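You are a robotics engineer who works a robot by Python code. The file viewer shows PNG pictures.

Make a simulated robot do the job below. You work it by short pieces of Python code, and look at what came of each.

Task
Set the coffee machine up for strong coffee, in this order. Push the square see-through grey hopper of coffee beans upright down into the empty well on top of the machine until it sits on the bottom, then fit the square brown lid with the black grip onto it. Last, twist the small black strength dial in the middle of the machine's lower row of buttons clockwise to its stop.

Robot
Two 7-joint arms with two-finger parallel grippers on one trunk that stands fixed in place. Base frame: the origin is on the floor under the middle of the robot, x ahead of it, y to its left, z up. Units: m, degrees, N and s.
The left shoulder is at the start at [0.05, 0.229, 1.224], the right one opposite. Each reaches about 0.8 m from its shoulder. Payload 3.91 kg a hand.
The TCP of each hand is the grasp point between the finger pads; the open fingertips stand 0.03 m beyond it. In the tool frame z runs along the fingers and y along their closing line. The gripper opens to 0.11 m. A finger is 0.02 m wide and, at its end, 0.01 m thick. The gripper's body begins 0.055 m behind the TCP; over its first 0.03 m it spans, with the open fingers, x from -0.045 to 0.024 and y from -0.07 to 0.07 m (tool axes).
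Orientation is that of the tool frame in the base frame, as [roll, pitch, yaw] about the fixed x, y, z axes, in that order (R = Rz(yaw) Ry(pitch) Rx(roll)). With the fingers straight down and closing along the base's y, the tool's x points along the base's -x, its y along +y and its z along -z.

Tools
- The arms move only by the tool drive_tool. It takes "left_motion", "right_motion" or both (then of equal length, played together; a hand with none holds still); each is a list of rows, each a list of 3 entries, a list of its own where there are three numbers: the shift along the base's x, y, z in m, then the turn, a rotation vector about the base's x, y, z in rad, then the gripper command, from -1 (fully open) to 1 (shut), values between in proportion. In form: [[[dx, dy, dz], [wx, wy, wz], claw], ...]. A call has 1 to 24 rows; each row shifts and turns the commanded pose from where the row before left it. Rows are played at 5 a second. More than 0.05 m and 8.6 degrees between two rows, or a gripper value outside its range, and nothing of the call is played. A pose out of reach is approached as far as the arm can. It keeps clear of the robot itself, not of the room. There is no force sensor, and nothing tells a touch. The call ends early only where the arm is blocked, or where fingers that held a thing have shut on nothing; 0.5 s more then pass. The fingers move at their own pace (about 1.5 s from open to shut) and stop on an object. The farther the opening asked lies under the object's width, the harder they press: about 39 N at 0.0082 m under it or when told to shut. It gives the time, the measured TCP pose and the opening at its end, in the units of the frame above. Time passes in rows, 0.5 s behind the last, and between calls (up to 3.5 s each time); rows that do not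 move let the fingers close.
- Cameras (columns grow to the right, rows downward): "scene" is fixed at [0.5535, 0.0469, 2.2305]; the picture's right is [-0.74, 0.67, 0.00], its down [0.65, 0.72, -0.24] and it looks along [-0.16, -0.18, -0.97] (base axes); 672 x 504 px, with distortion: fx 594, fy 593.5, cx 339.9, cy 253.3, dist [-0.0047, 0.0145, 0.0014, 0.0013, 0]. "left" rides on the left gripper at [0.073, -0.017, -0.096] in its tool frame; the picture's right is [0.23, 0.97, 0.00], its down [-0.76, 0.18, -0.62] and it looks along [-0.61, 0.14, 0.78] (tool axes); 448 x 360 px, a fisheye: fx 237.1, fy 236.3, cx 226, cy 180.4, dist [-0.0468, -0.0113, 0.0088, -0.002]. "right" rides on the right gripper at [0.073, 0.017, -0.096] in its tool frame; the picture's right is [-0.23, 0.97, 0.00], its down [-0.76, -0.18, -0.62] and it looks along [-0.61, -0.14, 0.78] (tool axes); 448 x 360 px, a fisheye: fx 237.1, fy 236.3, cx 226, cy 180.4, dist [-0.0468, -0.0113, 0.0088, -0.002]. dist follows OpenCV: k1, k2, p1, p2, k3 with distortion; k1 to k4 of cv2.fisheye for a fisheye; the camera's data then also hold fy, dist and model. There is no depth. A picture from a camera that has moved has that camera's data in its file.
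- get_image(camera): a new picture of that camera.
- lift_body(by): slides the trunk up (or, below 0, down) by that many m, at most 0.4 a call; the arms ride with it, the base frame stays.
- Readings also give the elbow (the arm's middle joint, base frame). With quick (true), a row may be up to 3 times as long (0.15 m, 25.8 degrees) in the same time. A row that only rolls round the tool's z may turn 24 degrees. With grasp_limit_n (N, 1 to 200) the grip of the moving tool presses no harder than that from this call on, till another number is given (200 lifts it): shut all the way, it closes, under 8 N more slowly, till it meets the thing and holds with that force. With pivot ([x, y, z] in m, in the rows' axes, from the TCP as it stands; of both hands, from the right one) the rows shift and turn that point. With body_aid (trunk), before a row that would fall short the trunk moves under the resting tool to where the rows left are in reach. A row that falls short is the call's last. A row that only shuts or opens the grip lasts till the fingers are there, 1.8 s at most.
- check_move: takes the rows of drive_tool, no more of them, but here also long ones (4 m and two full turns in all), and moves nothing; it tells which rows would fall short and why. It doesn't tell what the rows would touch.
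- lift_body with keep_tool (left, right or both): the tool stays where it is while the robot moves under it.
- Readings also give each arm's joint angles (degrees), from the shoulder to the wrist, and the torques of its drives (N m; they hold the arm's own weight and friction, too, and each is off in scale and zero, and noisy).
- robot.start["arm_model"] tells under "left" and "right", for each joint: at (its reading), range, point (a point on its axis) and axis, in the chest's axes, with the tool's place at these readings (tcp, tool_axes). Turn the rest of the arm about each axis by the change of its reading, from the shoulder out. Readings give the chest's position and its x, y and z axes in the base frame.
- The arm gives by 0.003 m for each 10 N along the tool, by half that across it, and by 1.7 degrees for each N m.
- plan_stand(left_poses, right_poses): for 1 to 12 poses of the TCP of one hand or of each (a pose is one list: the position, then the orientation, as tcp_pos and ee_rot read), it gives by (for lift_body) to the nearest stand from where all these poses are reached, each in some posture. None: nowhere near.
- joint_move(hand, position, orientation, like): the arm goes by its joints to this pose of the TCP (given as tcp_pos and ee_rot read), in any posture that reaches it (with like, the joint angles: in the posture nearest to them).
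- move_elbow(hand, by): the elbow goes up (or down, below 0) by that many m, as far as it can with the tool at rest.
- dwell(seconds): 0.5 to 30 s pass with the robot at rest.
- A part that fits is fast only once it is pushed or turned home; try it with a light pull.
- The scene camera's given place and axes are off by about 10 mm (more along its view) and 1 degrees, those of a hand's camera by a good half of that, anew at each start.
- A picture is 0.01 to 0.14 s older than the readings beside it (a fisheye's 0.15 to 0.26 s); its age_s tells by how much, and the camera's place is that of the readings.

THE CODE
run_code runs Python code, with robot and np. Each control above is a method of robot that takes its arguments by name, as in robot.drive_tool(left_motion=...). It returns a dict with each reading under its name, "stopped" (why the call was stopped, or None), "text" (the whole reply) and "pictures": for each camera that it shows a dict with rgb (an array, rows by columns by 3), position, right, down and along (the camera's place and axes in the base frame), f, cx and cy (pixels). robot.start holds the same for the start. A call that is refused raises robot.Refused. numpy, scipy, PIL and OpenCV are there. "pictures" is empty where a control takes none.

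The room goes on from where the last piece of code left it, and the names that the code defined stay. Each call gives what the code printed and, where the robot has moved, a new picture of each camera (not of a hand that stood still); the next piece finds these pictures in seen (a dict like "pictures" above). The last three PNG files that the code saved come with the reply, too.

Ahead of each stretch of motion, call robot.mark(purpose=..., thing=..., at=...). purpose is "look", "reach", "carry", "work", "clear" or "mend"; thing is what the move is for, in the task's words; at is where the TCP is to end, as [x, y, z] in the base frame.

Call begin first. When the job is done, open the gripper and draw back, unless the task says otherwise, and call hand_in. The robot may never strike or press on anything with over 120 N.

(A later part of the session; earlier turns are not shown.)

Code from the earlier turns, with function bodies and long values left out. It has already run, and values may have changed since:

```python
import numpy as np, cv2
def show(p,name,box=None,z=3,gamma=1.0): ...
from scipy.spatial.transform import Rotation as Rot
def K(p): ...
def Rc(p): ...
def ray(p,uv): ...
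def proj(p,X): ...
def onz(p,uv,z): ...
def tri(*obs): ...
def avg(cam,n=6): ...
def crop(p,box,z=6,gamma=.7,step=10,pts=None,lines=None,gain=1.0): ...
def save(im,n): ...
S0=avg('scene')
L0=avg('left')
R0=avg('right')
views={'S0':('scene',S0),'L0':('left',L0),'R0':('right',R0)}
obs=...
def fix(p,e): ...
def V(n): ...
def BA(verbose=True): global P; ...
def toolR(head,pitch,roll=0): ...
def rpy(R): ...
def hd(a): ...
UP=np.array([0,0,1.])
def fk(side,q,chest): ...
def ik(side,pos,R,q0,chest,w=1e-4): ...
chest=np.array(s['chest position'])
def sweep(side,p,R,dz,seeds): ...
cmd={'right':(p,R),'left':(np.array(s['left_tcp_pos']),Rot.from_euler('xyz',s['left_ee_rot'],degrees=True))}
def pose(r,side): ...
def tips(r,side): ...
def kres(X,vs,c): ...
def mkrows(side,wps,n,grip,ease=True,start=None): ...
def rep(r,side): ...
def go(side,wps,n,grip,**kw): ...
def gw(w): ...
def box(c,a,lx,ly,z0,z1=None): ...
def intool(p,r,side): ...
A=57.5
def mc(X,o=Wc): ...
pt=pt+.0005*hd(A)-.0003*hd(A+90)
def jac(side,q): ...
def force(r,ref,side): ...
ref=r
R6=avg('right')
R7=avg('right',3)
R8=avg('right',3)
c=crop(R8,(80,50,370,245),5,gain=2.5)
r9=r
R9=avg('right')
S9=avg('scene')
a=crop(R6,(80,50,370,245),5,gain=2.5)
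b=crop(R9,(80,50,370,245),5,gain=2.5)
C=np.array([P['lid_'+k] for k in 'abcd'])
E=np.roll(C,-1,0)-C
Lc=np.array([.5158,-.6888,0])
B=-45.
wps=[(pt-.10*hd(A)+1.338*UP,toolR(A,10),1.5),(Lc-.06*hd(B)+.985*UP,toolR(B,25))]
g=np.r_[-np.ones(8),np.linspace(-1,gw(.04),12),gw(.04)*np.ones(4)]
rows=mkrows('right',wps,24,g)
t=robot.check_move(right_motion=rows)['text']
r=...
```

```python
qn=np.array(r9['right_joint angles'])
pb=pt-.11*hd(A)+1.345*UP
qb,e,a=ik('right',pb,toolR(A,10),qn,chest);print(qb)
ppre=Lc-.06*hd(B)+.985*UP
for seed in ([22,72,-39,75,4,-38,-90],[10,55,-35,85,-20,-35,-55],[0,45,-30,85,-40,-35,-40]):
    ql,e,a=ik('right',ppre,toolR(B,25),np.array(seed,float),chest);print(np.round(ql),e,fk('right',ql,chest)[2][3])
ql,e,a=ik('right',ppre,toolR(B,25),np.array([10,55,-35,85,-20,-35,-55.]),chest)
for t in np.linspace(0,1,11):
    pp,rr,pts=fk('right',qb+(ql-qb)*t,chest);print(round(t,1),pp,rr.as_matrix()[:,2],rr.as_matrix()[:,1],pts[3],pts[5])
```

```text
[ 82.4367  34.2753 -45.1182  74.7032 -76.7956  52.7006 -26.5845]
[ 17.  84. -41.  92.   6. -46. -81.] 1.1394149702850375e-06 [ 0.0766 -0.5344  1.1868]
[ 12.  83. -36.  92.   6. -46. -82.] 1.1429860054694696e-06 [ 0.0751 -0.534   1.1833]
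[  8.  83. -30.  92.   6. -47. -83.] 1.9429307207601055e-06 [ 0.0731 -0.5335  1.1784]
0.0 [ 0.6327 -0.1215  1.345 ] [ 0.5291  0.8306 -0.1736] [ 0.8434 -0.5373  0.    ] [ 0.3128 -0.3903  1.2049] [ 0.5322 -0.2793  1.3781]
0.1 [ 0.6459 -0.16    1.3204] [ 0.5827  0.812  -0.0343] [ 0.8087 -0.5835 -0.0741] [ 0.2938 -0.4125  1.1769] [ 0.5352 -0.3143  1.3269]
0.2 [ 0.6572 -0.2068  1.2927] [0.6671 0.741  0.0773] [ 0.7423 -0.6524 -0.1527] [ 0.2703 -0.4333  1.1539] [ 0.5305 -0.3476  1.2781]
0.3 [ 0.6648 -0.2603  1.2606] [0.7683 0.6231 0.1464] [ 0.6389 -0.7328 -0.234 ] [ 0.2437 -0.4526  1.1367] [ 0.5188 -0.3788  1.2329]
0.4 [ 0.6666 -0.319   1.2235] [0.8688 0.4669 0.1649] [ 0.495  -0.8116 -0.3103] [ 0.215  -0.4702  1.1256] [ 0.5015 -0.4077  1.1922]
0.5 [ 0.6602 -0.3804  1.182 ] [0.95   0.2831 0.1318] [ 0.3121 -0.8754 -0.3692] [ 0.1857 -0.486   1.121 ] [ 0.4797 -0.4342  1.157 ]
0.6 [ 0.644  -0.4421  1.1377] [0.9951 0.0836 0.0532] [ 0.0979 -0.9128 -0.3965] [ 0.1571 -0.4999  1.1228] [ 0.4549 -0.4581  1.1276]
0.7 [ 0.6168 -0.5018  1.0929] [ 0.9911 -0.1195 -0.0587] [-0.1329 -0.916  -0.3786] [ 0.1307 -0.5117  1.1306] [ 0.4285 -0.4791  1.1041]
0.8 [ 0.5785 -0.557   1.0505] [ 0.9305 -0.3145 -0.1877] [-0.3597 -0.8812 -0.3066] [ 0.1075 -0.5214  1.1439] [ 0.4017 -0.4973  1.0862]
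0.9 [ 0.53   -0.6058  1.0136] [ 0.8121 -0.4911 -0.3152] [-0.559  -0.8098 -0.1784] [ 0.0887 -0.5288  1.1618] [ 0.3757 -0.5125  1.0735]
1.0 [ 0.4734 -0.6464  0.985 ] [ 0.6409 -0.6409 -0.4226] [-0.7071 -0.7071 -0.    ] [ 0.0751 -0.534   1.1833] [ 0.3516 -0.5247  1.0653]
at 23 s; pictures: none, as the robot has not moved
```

```python
robot.mark(purpose='clear',thing='hopper of coffee beans',at=pb.tolist())
r=go('right',[(pb,toolR(A,10))],6,-1);rb=r
Rb=avg('right');Sb=avg('scene',10);views['Rb']=('right',Rb);views['Sb']=('scene',Sb)
if not r['stopped']:
    robot.mark(purpose='reach',thing='brown lid with the black grip',at=(Lc-.015*hd(B)+.941*UP).tolist())
    r=robot.joint_move(hand='right',position=ppre.tolist(),orientation=rpy(toolR(B,25)).tolist(),like=ql.tolist())
    cmd['right']=(ppre,toolR(B,25));rep(r,'right');r10=r
    R10=avg('right');S10=avg('scene',10);L10=avg('left');views['R10']=('right',R10);views['S10']=('scene',S10)
    save(crop(R10,(100,70,360,245),5,gain=1.5),'a.png')
    save(crop(S10,(115,90,235,200),9,gain=1.5,pts=proj(V('S10'),tips(r10,'right'))),'b.png')
    save(crop(Rb,(130,0,330,205),6,gain=2.5),'c.png')
```

```text
t 24.7 stopped None pos [ 0.6323 -0.1228  1.3445] err mm [-0.4 -1.3 -0.5] rot err [-0.13 -0.02  0.11] w 0.1099
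  q [82.5, 34.5, -45.2, 75.1, -76.9, 52.6, -26.3] tau [15.11, -0.06, 6.09, 1.93, 0.44, -0.78, -0.04] chest z 1.2244
t 27.7 stopped None pos [ 0.4732 -0.6462  0.985 ] err mm [-0.2  0.2  0. ] rot err [-0.18  0.18  0.16] w 0.1099
  q [12.2, 83.8, -35.5, 92.3, 6.1, -46.6, -81.8] tau [7.01, 11.79, 6.96, 0.41, -0.53, -0.2, -0.04] chest z 1.2247
at 28 s; pictures: scene, right, a.png, b.png, c.png
```

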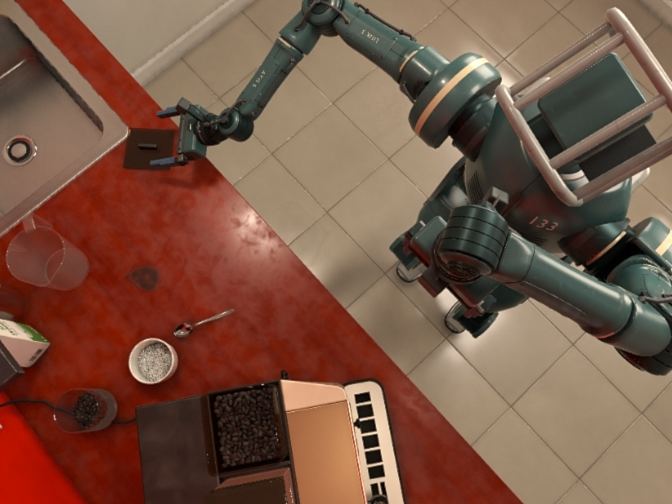

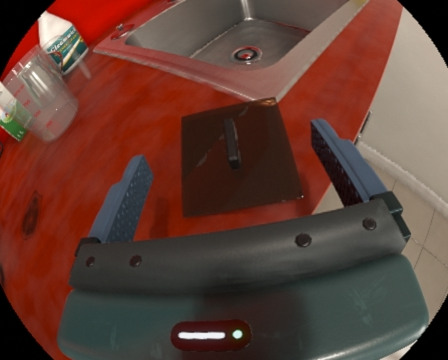

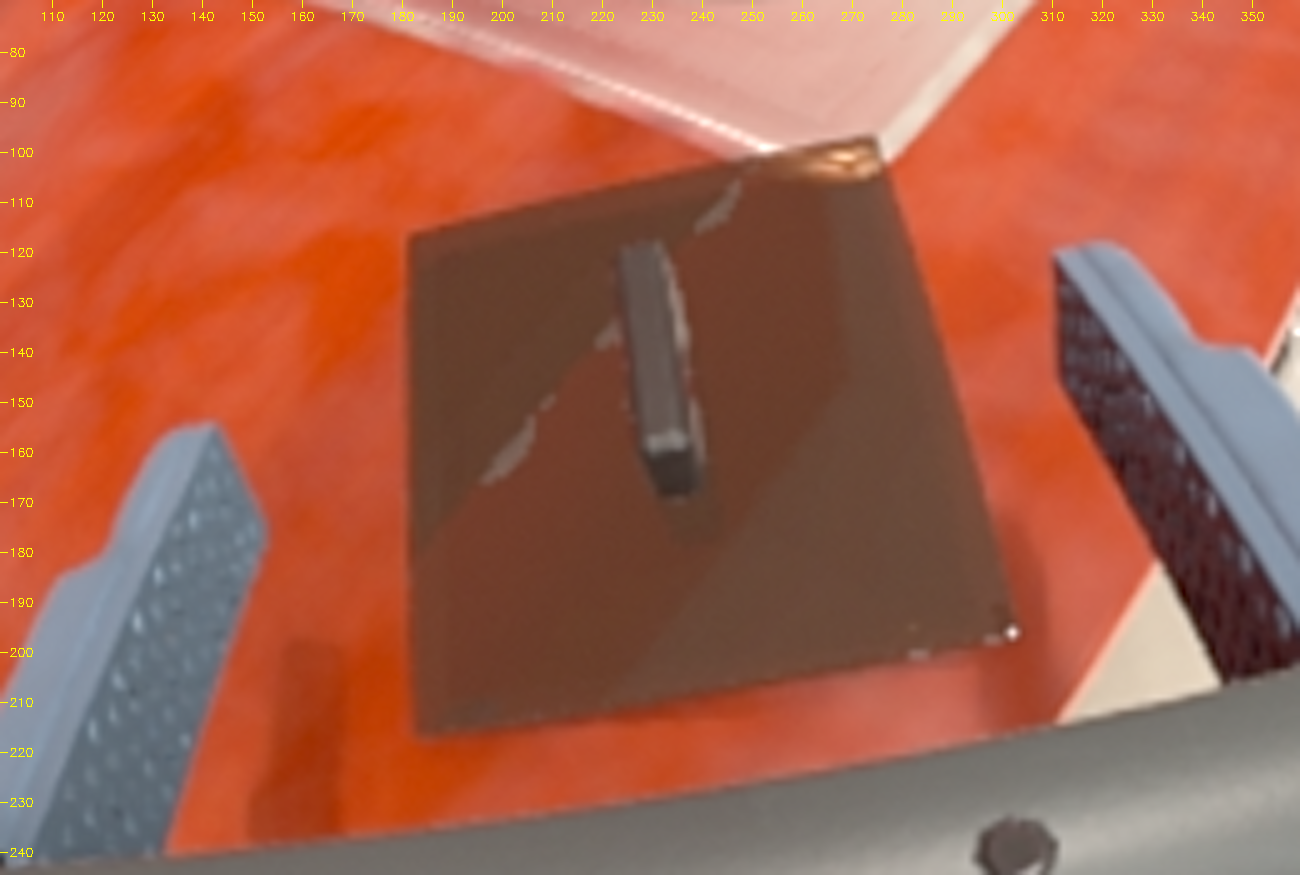

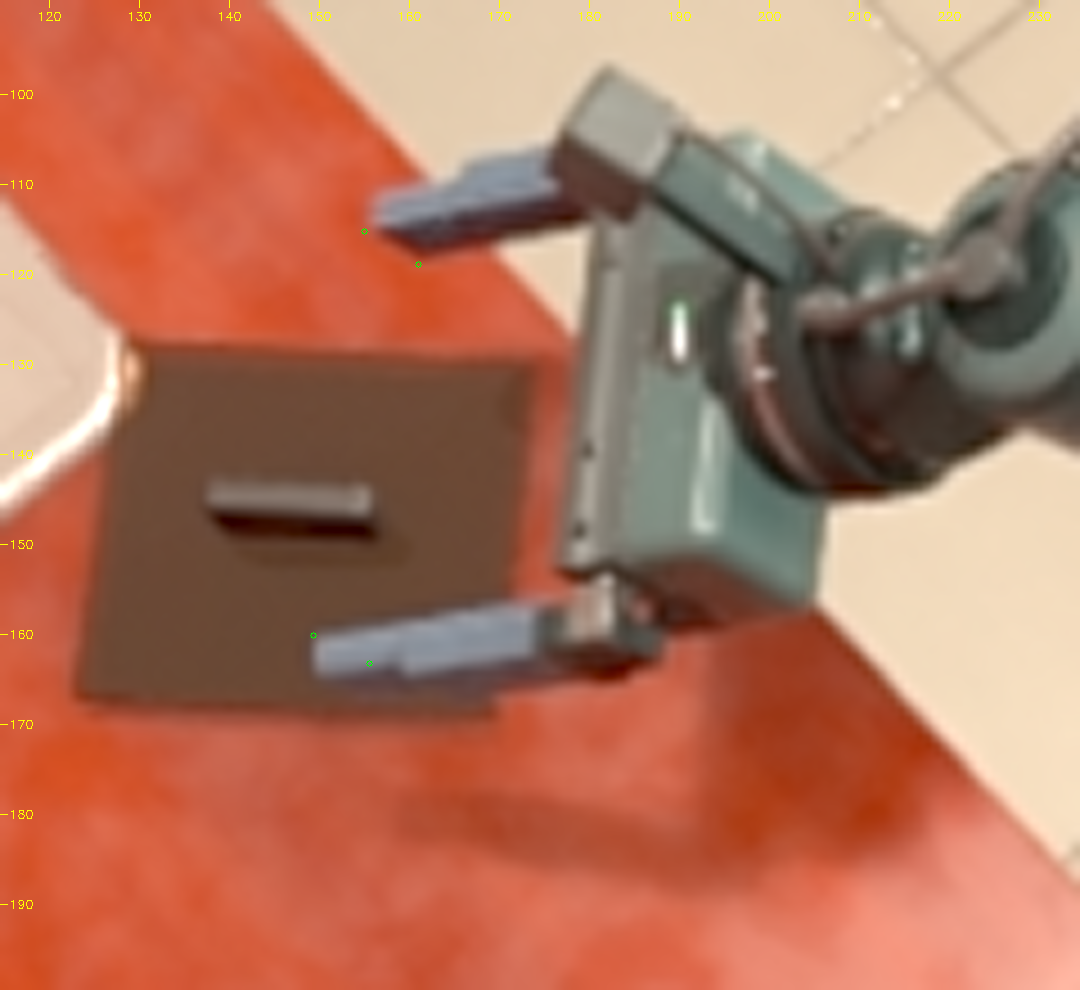

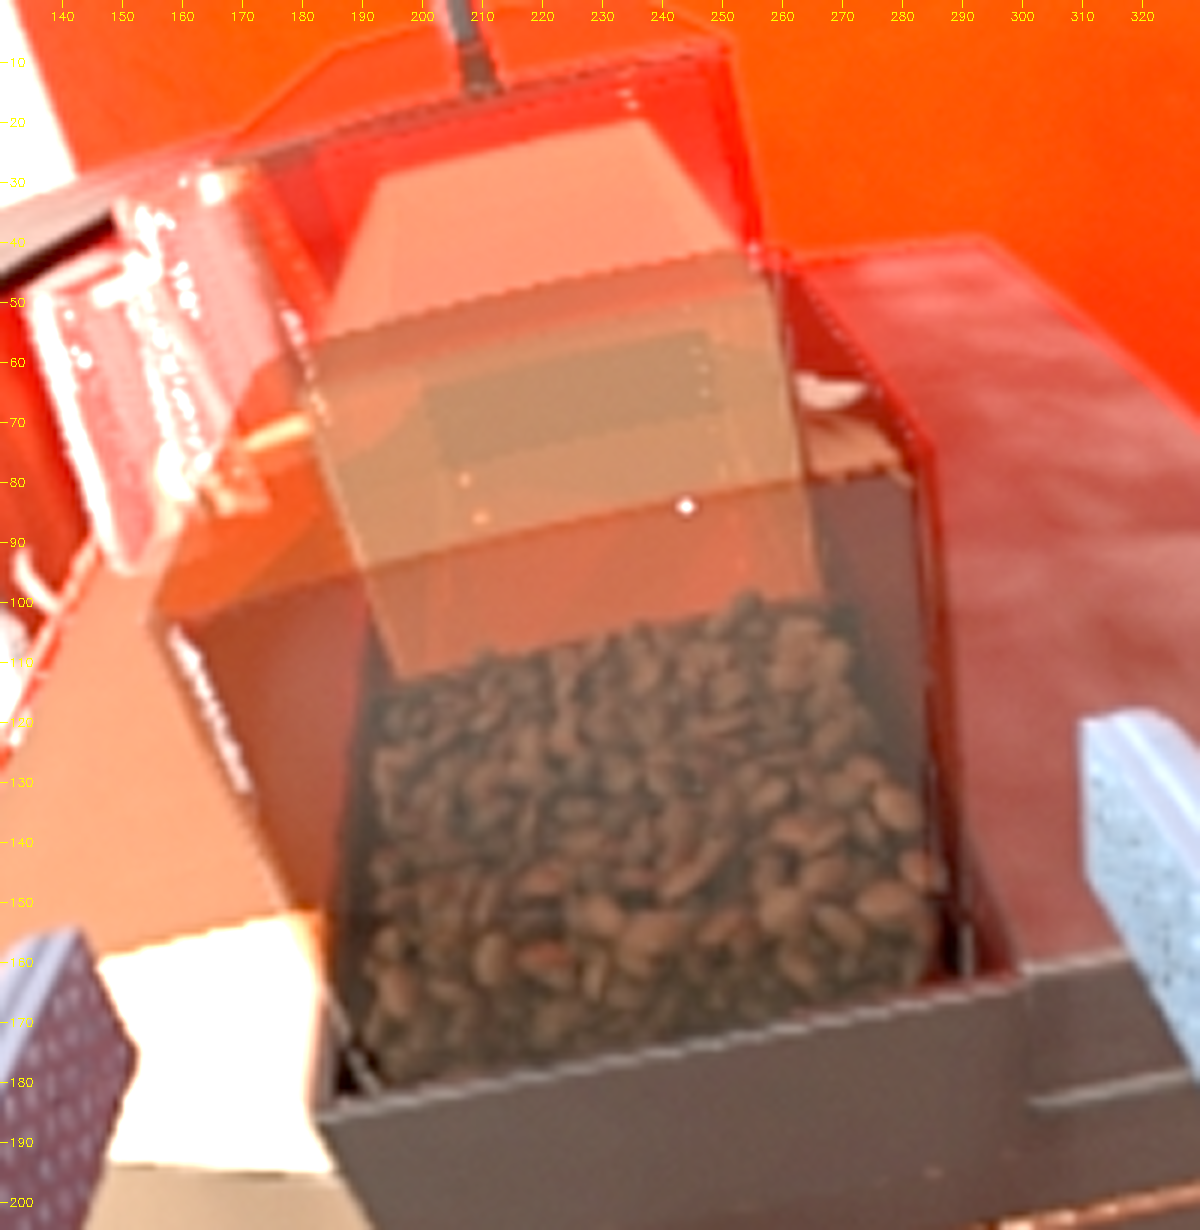

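```python
for k,uv in zip('abcd',[(303.5,196.5),(182.5,217),(181,116.7),(274.7,96.3)]): obs['lid_'+k]['R10']=uv
obs['g_n']={'R10':(232.5,158),'S10':(155.8,145)}
obs['g_f']={'R10':(227,118.3),'S10':(137.6,144.5)}
views['tS10']=('scene',intool(S10,r10,'right'))
obs['sc1']['tS10']=(178.9,148.3);obs['sc2']['tS10']=(180,139.5);obs['sc3']['tS10']=(182,118.5)
BA(False)
for k in['lid_a','lid_b','lid_c','lid_d','g_n','g_f','stain','sc1']: print(k,P[k],{v:np.round(proj(V(v),P[k])-uv,1).tolist() for v,uv in obs[k].items()})
C=np.array([P['lid_'+k] for k in 'abcd']);E=np.roll(C,-1,0)-C
print(C.mean(0),np.linalg.norm(E,axis=1),np.degrees(np.arctan2(E[:,1],E[:,0])))
for z in (.916,.919,.922):
    C=onz(V('R10'),[obs['lid_'+k]['R10'] for k in 'abcd'],z);E=np.roll(C,-1,0)-C
    print(C.mean(0),np.linalg.norm(E,axis=1),np.degrees(np.arctan2(E[:,1],E[:,0])),onz(V('R10'),(234.5,169),z))
C=onz(V('S0'),[obs['lid_'+k]['S0'] for k in 'abcd'],.919);E=np.roll(C,-1,0)-C
print(C.mean(0),np.linalg.norm(E,axis=1),np.degrees(np.arctan2(E[:,1],E[:,0])))
print(intool(R10,r10,'right')['position'])
save(crop(L10,(0,30,110,130),10,gain=1.5),'a.png')
```

```text
lid_a [ 0.4403 -0.6834  0.9203] {'S0': [0.1, 0.1], 'R0': [0.3, -0.6], 'L0': [-0.6, -0.0], 'R10': [-0.1, -0.1]}
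lid_b [ 0.5126 -0.6125  0.9167] {'S0': [-0.4, -0.3], 'R0': [0.6, -0.0], 'L0': [0.0, -0.4], 'R10': [-0.0, 0.0]}
lid_c [ 0.592  -0.6916  0.9176] {'S0': [-0.3, -0.3], 'L0': [-0.0, 0.0], 'R10': [-0.1, 0.2]}
lid_d [ 0.5187 -0.7626  0.9214] {'S0': [0.0, 0.1], 'R0': [0.3, 0.3], 'L0': [-0.3, 0.3], 'R10': [0.2, 0.1]}
g_n [ 0.4995 -0.6717  0.9414] {'R10': [-0.0, 0.2], 'S10': [-0.5, -0.3]}
g_f [ 0.5297 -0.7018  0.9401] {'R10': [-0.1, 0.1], 'S10': [-0.2, -0.3]}
stain [ 0.7172 -0.4494  0.9096] {'S0': [-0.3, -0.0], 'R0': [-0.2, -0.2], 'L0': [-0.3, 0.8], 'R1': [-0.5, 0.1]}
sc1 [ 0.0216 -0.0459 -0.0638] {'tR': [-0.2, 0.3], 'tL': [0.1, -0.1], 'tS1': [0.1, 0.3], 'tS4': [-0.1, -0.1], 'tS5': [-0.4, 0.5], 'tS10': [0.3, 0.5]}
[ 0.5159 -0.6875  0.919 ] [0.1013 0.1121 0.1022 0.1114] [  44.4311  -44.8685 -135.9326  134.7046]
[ 0.5173 -0.6893  0.916 ] [0.1023 0.1136 0.1036 0.1155] [  45.0945  -44.7111 -133.8604  134.6721] [ 0.504  -0.6733  0.916 ]
[ 0.5157 -0.6881  0.919 ] [0.1006 0.1117 0.1019 0.1136] [  45.0945  -44.7111 -133.8604  134.6721] [ 0.5026 -0.6723  0.919 ]
[ 0.5141 -0.6868  0.922 ] [0.0989 0.1099 0.1001 0.1117] [  45.0945  -44.7111 -133.8604  134.6721] [ 0.5012 -0.6714  0.922 ]
[ 0.5158 -0.6873  0.919 ] [0.1037 0.1124 0.1047 0.1118] [  45.8229  -45.0857 -134.5152  134.3811]
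[ 0.0732  0.0172 -0.096 ]
at 28 s; pictures: a.png
```

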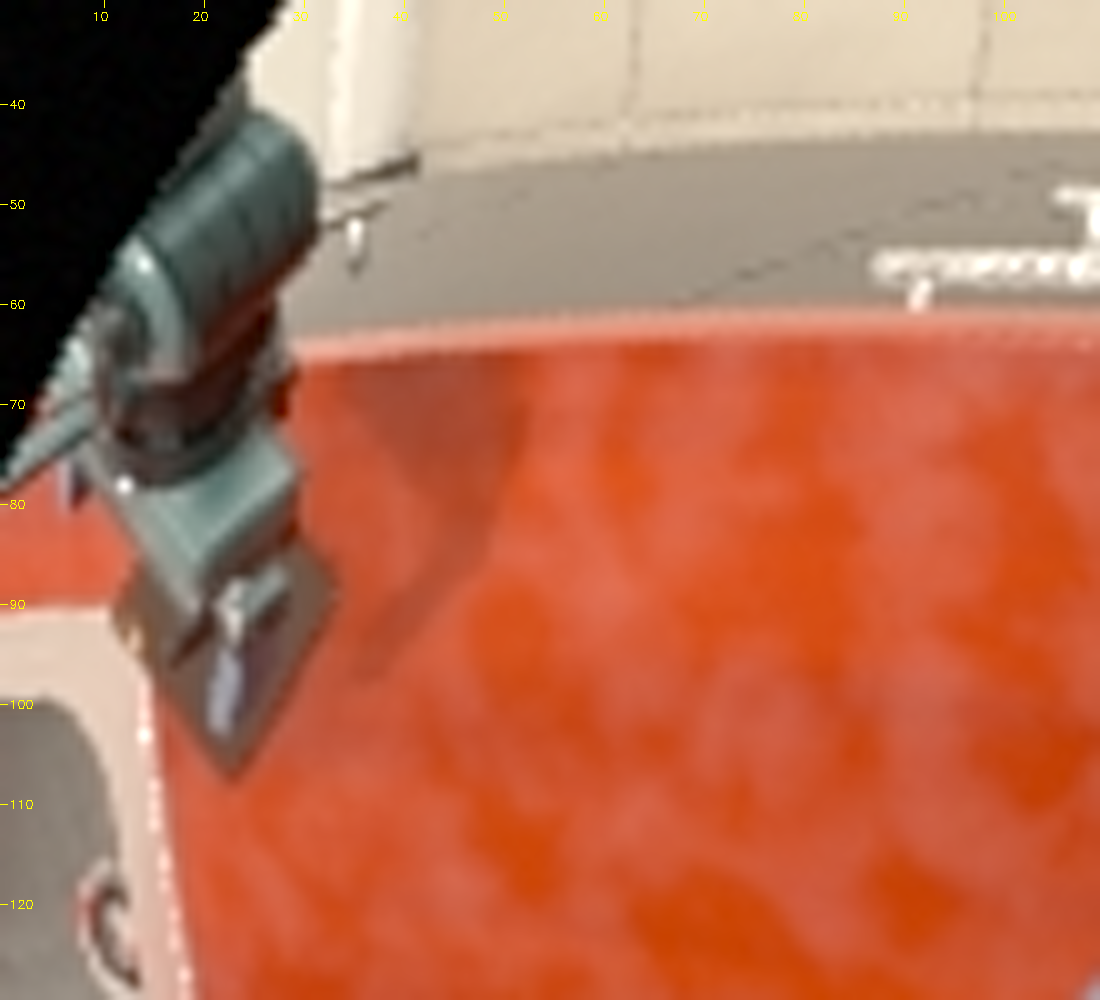

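```python
Lc=np.array([.5152,-.6872,0])
pl=Lc-.014*hd(B)+.946*UP
robot.mark(purpose='reach',thing='brown lid with the black grip',at=pl.tolist())
r=go('right',[(pl,toolR(B,25))],7,np.r_[np.linspace(-.7,gw(.028),5),gw(.028),gw(.028)]);r11=r;F=force(r,r10,'right');print(F)
R11=avg('right');views['R11']=('right',R11)
save(crop(R11,(100,50,360,245),5,gain=1.5),'a.png')
if F[2]<4:
    r=robot.drive_tool(right_motion=[[[0,0,0],[0,0,0],1]]);rep(r,'right');r12=r;print(force(r,r10,'right'))
    R12=avg('right');views['R12']=('right',R12)
    save(crop(R12,(100,50,360,245),5,gain=1.5),'b.png')
```

```text
t 29.6 stopped None pos [ 0.504  -0.6758  0.9448] err mm [-1.3  1.5 -1.2] rot err [-0.01  0.29  0.15] w 0.0283
  q [19.6, 71.5, -36.2, 75.5, 3.3, -38.9, -91.1] tau [7.11, 12.44, 6.67, 1.68, -0.59, -0.08, 0.05] chest z 1.2247
[ 6.5  -4.77 -3.26  0.01  0.27 -0.26]
t 30.3 stopped None pos [ 0.504  -0.6758  0.9449] err mm [-1.3  1.5 -1.1] rot err [-0.18  0.18  0.06] w 0.0093
  q [19.6, 71.5, -36.2, 75.6, 3.3, -38.9, -91.1] tau [7.27, 11.91, 6.52, 1.4, -0.52, 0.01, 0.02] chest z 1.2247
[ 3.33 -3.13 -1.58 -0.01  0.16 -0.17]
at 30 s; pictures: scene, right, a.png, b.png
```

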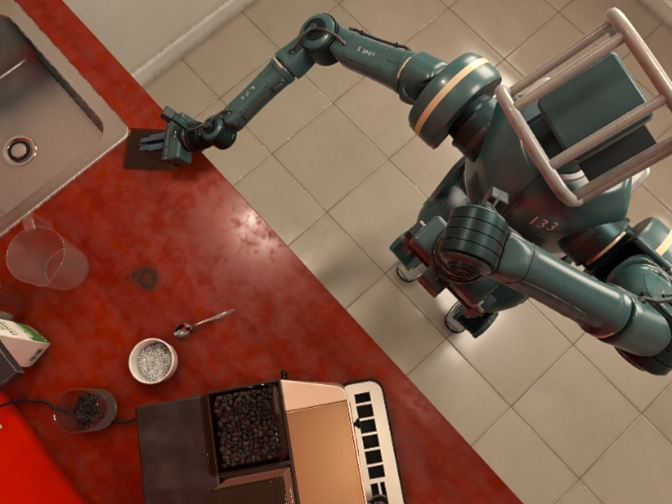

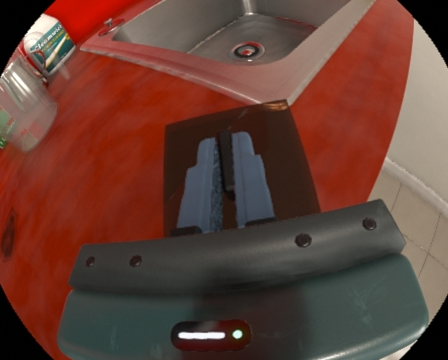

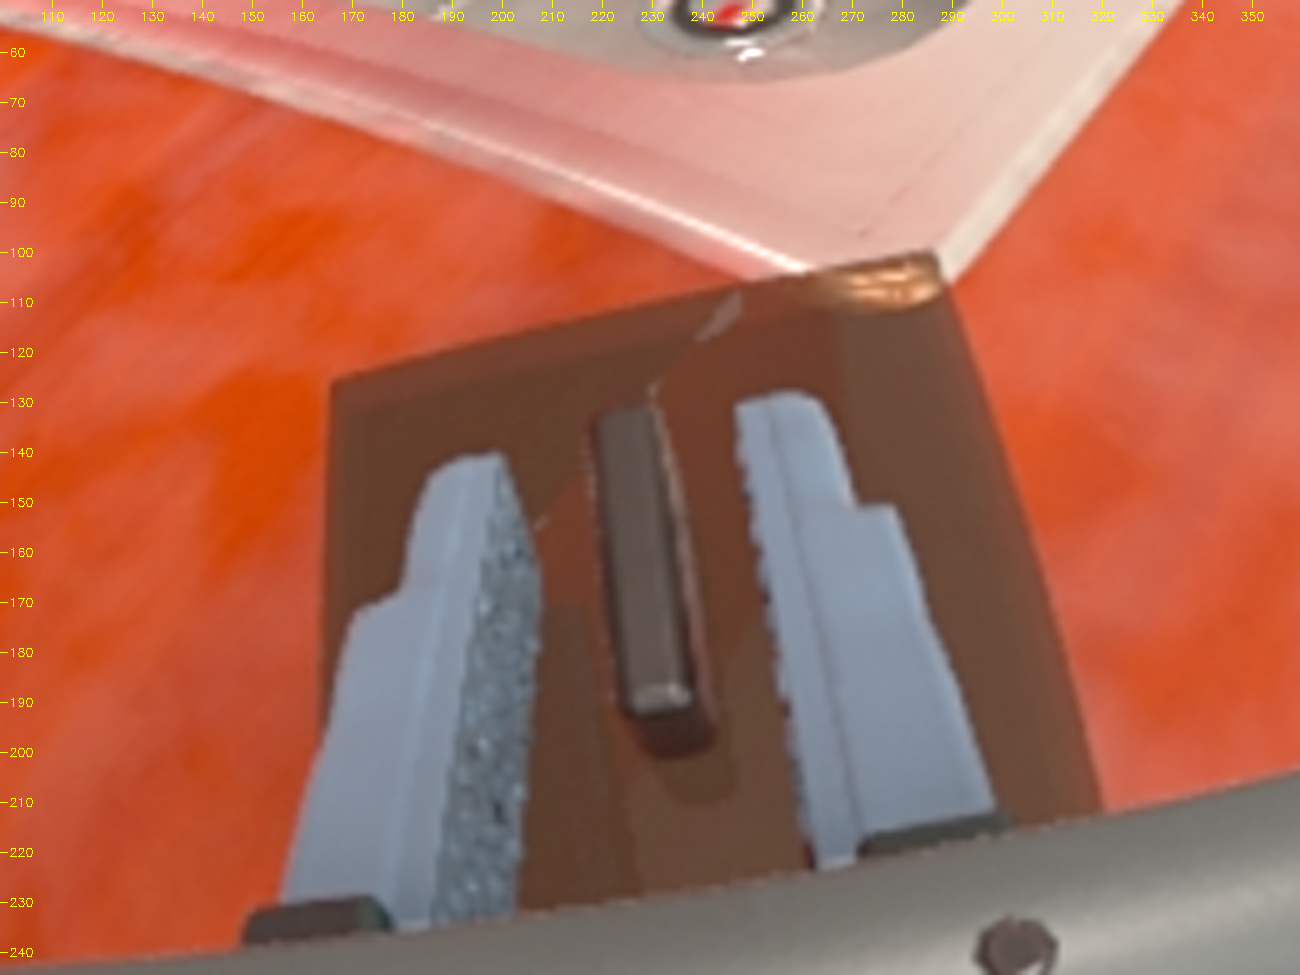

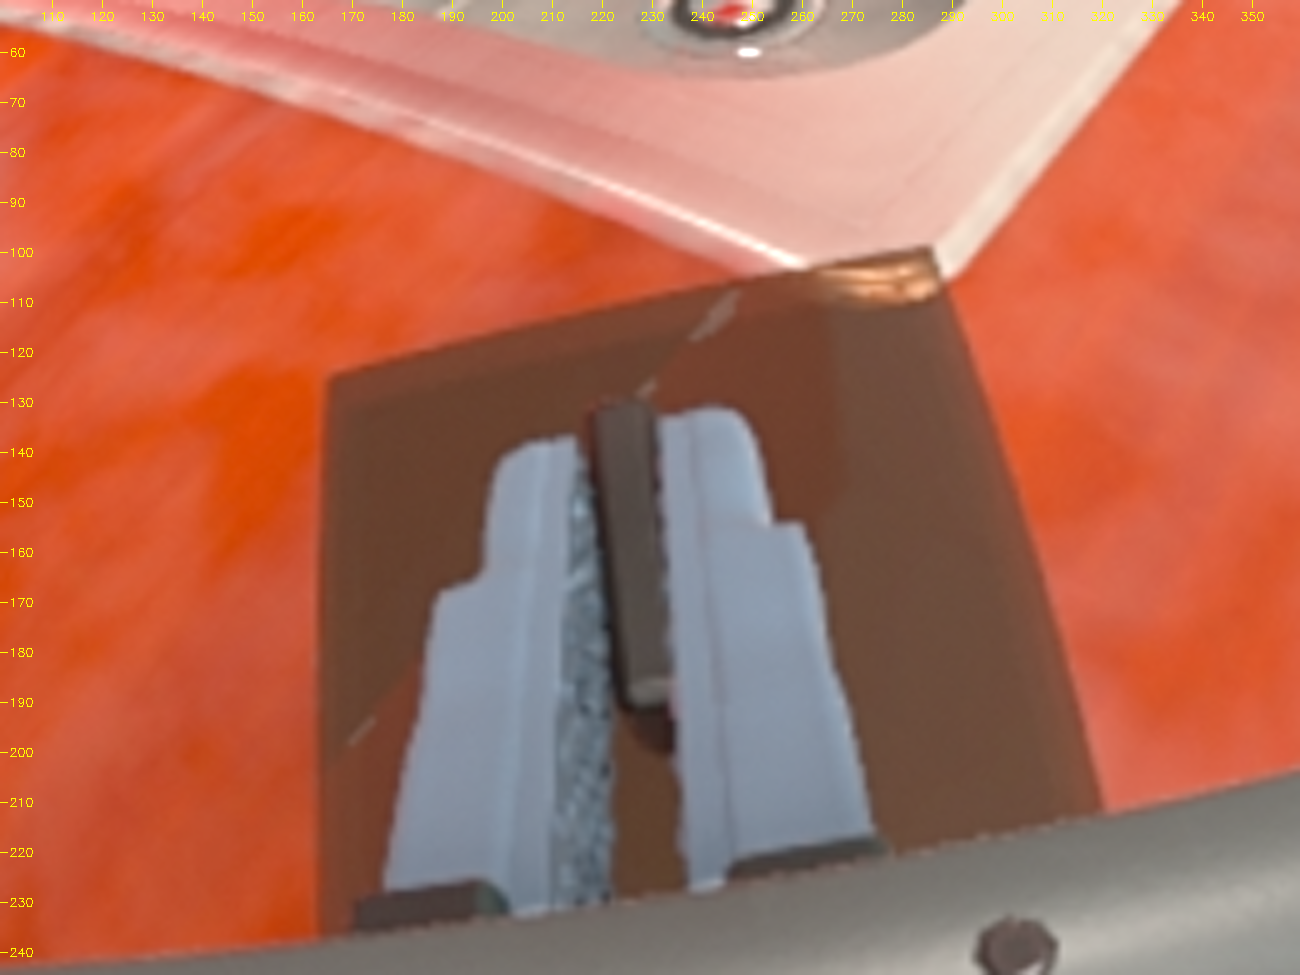

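```python
Hc=pt+.0100*hd(A)
robot.mark(purpose='carry',thing='brown lid with the black grip',at=(Hc-.016*hd(A)+1.39*UP).tolist())
r=robot.lift_body(by=.055);print(r['text'])
dz=r['chest position'][2]-r12['chest position'][2];chest=np.array(r['chest position'])
for k in cmd: cmd[k]=(cmd[k][0]+.055*UP,cmd[k][1])
r13=r;R13=avg('right')
a=crop(R12,(100,50,360,245),5,gain=1.5);b=crop(R13,(100,50,360,245),5,gain=1.5)
save(np.dstack([a[...,0],b[...,0],b[...,0]]),'b.png')
qn=np.array(r['right_joint angles'])
pq=Hc-.175*hd(A)+1.42*UP
qq,e,a=ik('right',pq,toolR(A,25),np.array([82,42,-47,78,-77,60,-22.]),chest);print(qq,e)
for t in np.linspace(0,1,11):
    pp,rr,pts=fk('right',qn+(qq-qn)*t,chest)
    cs=pp+(rr*toolR(0,25).inv()).apply([[.072,.051,-.033],[.072,-.051,-.033],[-.04,.051,-.033],[-.04,-.051,-.033]])
    print(round(t,1),pp,'far corners',cs[0],cs[1],'min z %.3f'%cs[:,2].min())
```

```text
clock: 31.6
left_tcp_pos: [0.3536, 0.0168, 1.4901]
left_ee_rot: [180.0, 0.0, 180.0]
left_grip_width: 0.1104
left_joint angles: [147.1, 6.9, -97.6, 61.4, -37.5, 115.0, -117.1]
left_joint torques: [11.53, 2.97, 3.35, -4.04, 0.07, 0.17, -0.08]
left_elbow: [0.2223, 0.2471, 1.54]
right_tcp_pos: [0.5048, -0.6774, 0.9982]
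right_ee_rot: [179.3, -64.8, -44.3]
right_grip_width: 0.0093
right_joint angles: [19.0, 71.3, -35.1, 75.6, 3.4, -38.9, -91.8]
right_joint torques: [8.17, 12.65, 6.89, 1.85, -0.45, -0.05, -0.04]
right_elbow: [0.0988, -0.5179, 1.1806]
trunk travel left (down, up): [-0.499, 0.004]
chest position: [0.0006, 0.0012, 1.2795]
chest axes: [[1.0, 0.0, -0.0003], [0.0, 1.0, 0.0002], [0.0003, -0.0002, 1.0]]
[ 92.8451  38.2391 -48.5849  71.8718 -76.7204  71.3861 -21.9226] 5.238504453122304e-07
0.0 [ 0.5053 -0.6754  1.0001] far corners [ 0.5921 -0.6899  0.9666] [ 0.5203 -0.7623  0.9671] min z 0.967
0.1 [ 0.5705 -0.6262  1.0463] far corners [ 0.6636 -0.6217  1.0325] [ 0.6091 -0.7062  1.0148] min z 1.000
0.2 [ 0.622  -0.5681  1.1005] far corners [ 0.7128 -0.5435  1.1045] [ 0.6819 -0.636   1.0746] min z 1.045
0.3 [ 0.6576 -0.5039  1.1584] far corners [ 0.7391 -0.4599  1.1759] [ 0.7345 -0.5554  1.1404] min z 1.097
0.4 [ 0.6772 -0.4372  1.2151] far corners [ 0.744  -0.3758  1.2405] [ 0.7653 -0.4692  1.2053] min z 1.152
0.5 [ 0.6822 -0.3716  1.2669] far corners [ 0.7318 -0.2961  1.2938] [ 0.7757 -0.3829  1.2632] min z 1.204
0.6 [ 0.6757 -0.3108  1.311 ] far corners [ 0.7077 -0.2251  1.3334] [ 0.7695 -0.3026  1.3095] min z 1.251
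0.7 [ 0.6613 -0.2581  1.3467] far corners [ 0.6778 -0.1662  1.3593] [ 0.7522 -0.2339  1.3424] min z 1.291
0.8 [ 0.6427 -0.2159  1.3749] far corners [ 0.6474 -0.1218  1.374 ] [ 0.7295 -0.1813  1.3633] min z 1.325
0.9 [ 0.6228 -0.1857  1.3982] far corners [ 0.6205 -0.093   1.3815] [ 0.7063 -0.1479  1.3762] min z 1.356
1.0 [ 0.6031 -0.1679  1.42  ] far corners [ 0.5988 -0.0797  1.387 ] [ 0.6848 -0.1345  1.387 ] min z 1.387
at 32 s; pictures: scene, right, left, b.png
```

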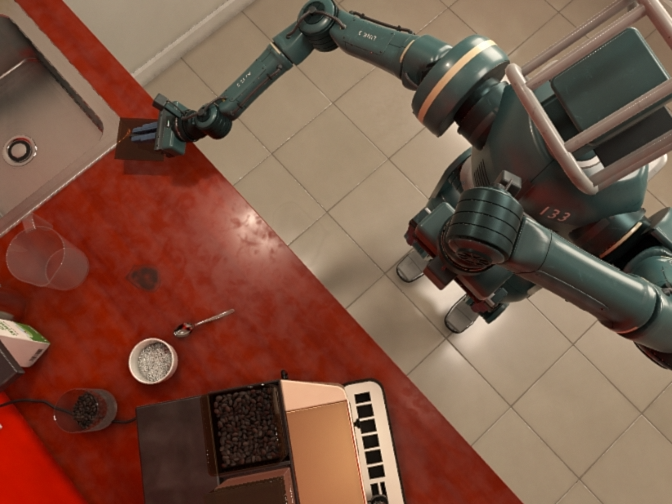

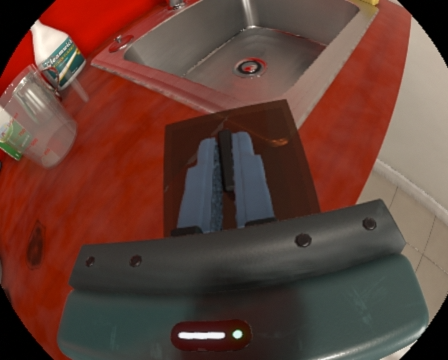

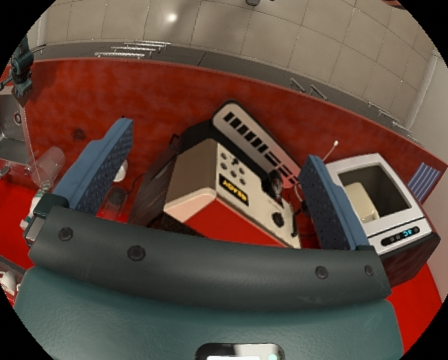

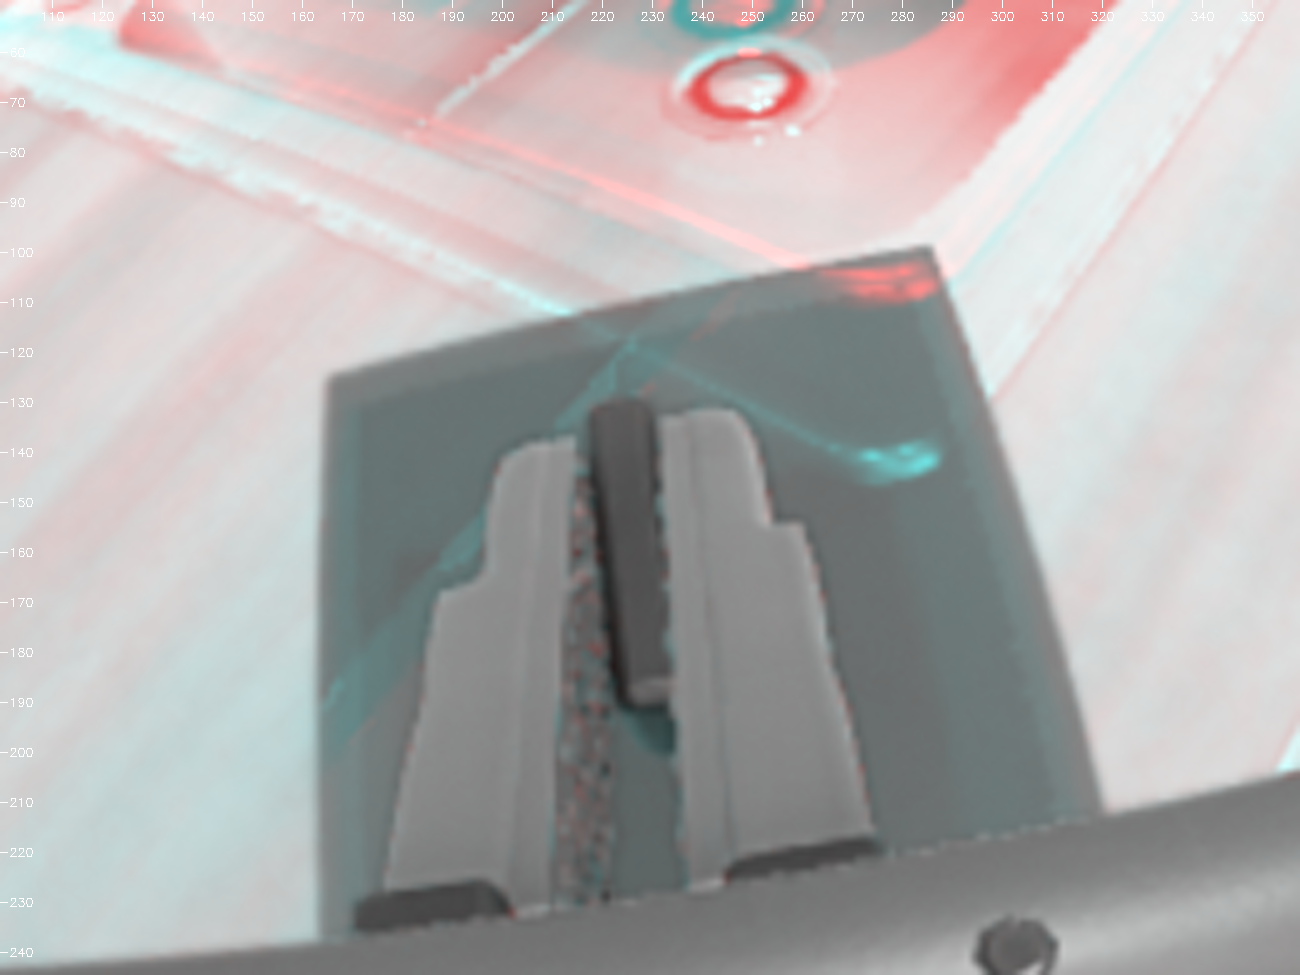

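```python
r=robot.joint_move(hand='right',position=pq.tolist(),orientation=rpy(toolR(A,25)).tolist(),like=qq.tolist())
cmd['right']=(pq,toolR(A,25));rep(r,'right');r14=r
R14=avg('right',12);S14=avg('scene',12);L14=avg('left',10);views['R14']=('right',R14);views['S14']=('scene',S14);views['L14']=('left',L14)
save(crop(R14,(140,10,330,210),6,gain=2.5),'a.png')
save(crop(S14,(165,235,305,375),8,gain=1.8),'b.png')
save(crop(S14,(185,365,305,500),8,gain=2.2),'c.png')
```

```text
Traceback (most recent call last):
  File "code32", line 2, in <module>
    r=robot.joint_move(hand='right',position=pq.tolist(),orientation=rpy(toolR(A,25)).tolist(),like=qq.tolist())
Refused: it found no way there; nothing moved
at 32 s; pictures: scene
```

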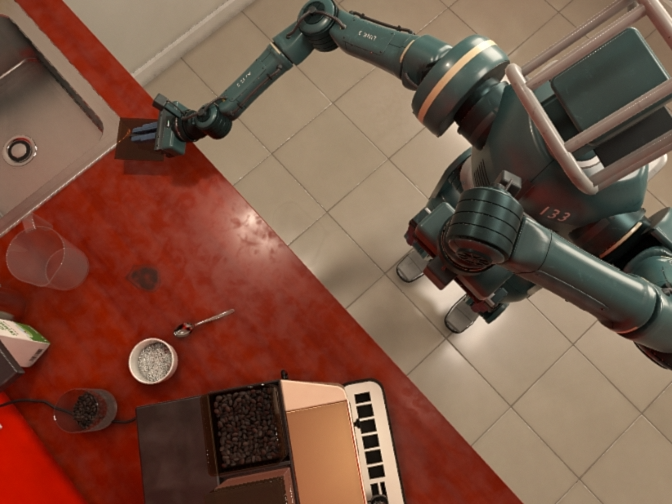

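```python
tail=[[(.16*hd(A)-.01*UP).tolist(),[0,0,0],1],[[0,0,-.04],[0,0,0],1]]
cands={'straight':[(pq,toolR(A,25))],
'bow':[(np.array([.62,-.45,1.19]),toolR(5,25)),(pq,toolR(A,25))],
'turn early':[(np.array([.60,-.50,1.08]),toolR(20,25)),(pq,toolR(A,25))],
'joint':[fk('right',qn+(qq-qn)*t,chest)[:2] for t in (.2,.4,.6,.8)]+[(pq,toolR(A,25))]}
def sim(side,rows,q):
    p,R=cmd[side];out=[]
    for d,w,_ in rows:
        for _ in range(3):
            p=p+np.array(d)/3;R=Rot.from_rotvec(np.array(w)/3)*R
            for _ in range(4):
                pp,rr,_p=fk(side,q,chest);J=jac(side,q);e=np.r_[p-pp,(R*rr.inv()).as_rotvec()]
                q=q+np.degrees(J.T@np.linalg.solve(J@J.T+1e-5*np.eye(6),e))
        out.append(q)
    return np.array(out)
for n,w in cands.items():
    rows=mkrows('right',w,20,1)
    print(n,robot.check_move(right_motion=rows+tail)['text'],max(np.linalg.norm(x[0]) for x in rows),max(np.degrees(np.linalg.norm(x[1])) for x in rows))
    print(np.round(sim('right',rows,qn)[1::3]))
```

```text
straight right hand would fall short: row 13, 14, 15, 16, 17, 18, 19, 20, 21, 22 (row 13: joint 7 at its end (1 is at the shoulder); short by 0.016 m and 3.0 degrees; another posture of the arm reaches the last pose; with body_aid the robot looks for a place from which the rows are in reach) 0.04167723371541305 6.406250000000013
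[[  18.   74.  -35.   80.    5.  -38.  -92.]
 [  19.   84.  -35.   96.   14.  -34.  -99.]
 [  28.   87.  -34.  105.   40.  -31. -128.]
 [  45.   76.  -31.  106.   70.  -43. -164.]
 [  64.   59.  -32.   98.   83.  -61. -182.]
 [  81.   41.  -35.   82.   91.  -74. -195.]
 [  88.   34.  -36.   72.   94.  -78. -201.]]
bow right hand would fall short: row 12, 13, 14, 15, 16, 17, 18, 19, 20, 21, 22 (row 12: joint 7 at its end (1 is at the shoulder); short by 0.038 m and 6.0 degrees; another posture of the arm reaches the last pose; with body_aid the robot looks for a place from which the rows are in reach) 0.04428503143809055 6.716374173587502
[[  21.   72.  -36.   77.    5.  -38.  -95.]
 [  32.   73.  -40.   84.   21.  -33. -116.]
 [  50.   72.  -47.   87.   51.  -32. -150.]
 [  62.   68.  -47.   91.   76.  -42. -176.]
 [  73.   57.  -45.   88.   89.  -56. -190.]
 [  86.   43.  -44.   78.   97.  -69. -198.]
 [  91.   37.  -44.   72.  100.  -74. -201.]]
turn early every row is in reach 0.06186490250433292 9.168874119402725
[[  20.   71.  -36.   75.    4.  -35.  -93.]
 [  31.   74.  -48.   74.   19.  -14. -114.]
 [ 105.   69. -140.   71.   41.   16. -120.]
 [ 123.   63. -155.   78.   28.   26. -107.]
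 [ 140.   51. -163.   86.   24.   30.  -94.]
 [ 148.   34. -160.   80.   25.   42.  -80.]
 [ 148.   27. -157.   72.   27.   49.  -73.]]
joint every row is in reach 0.05113265490421182 8.507413918144808
[[  21.   70.  -34.   75.    2.  -36.  -92.]
 [  28.   64.  -31.   75.   -3.  -22.  -91.]
 [  43.   61.  -39.   74.    1.   -4.  -93.]
 [  66.   61.  -61.   76.    1.   11.  -85.]
 [  93.   55.  -85.   73.  -11.   27.  -67.]
 [ 118.   48. -102.   73.  -27.   43.  -45.]
 [ 125.   44. -107.   72.  -32.   50.  -39.]]
at 32 s; pictures: scene
```

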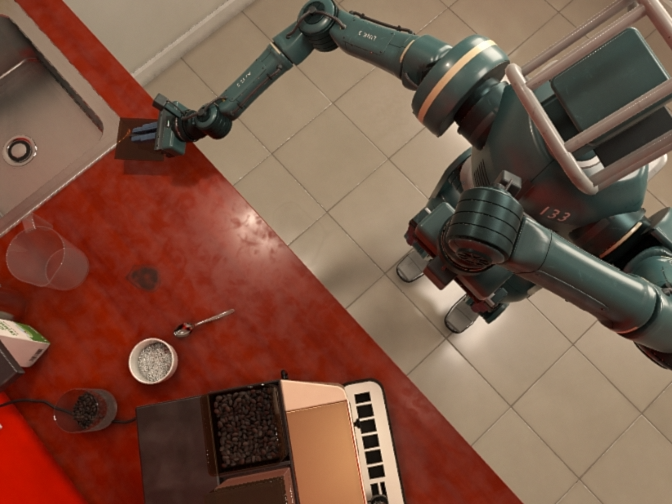

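```python
w=cands['joint'];rows=mkrows('right',w,22,1)
t=robot.check_move(right_motion=rows+tail)['text'];print(t,max(np.linalg.norm(x[0]) for x in rows),max(np.degrees(np.linalg.norm(x[1])) for x in rows))
if t.startswith('every'):
    r=go('right',w,22,1);r14=r;print(r['right_elbow'])
    R14=avg('right',12);S14=avg('scene',12);L14=avg('left',10);views['R14']=('right',R14);views['S14']=('scene',S14);views['L14']=('left',L14)
    save(crop(R14,(140,10,330,210),6,gain=2.5),'a.png')
    save(crop(S14,(165,235,305,375),8,gain=1.8),'b.png')
    save(crop(S14,(185,365,305,500),8,gain=2.2),'c.png')
```

```text
every row is in reach 0.04645852770842768 7.718066235017997
t 36.3 stopped None pos [ 0.6021 -0.1672  1.4201] err mm [-1.   0.7  0.1] rot err [ 0.11 -0.02 -0.11] w 0.0093
  q [124.1, 44.0, -104.4, 72.5, -34.7, 50.1, -37.3] tau [13.88, -2.24, 6.71, -1.59, 0.4, -0.86, 0.03] chest z 1.2799
[0.2502, -0.432, 1.4104]
at 36 s; pictures: scene, right, a.png, b.png, c.png
```

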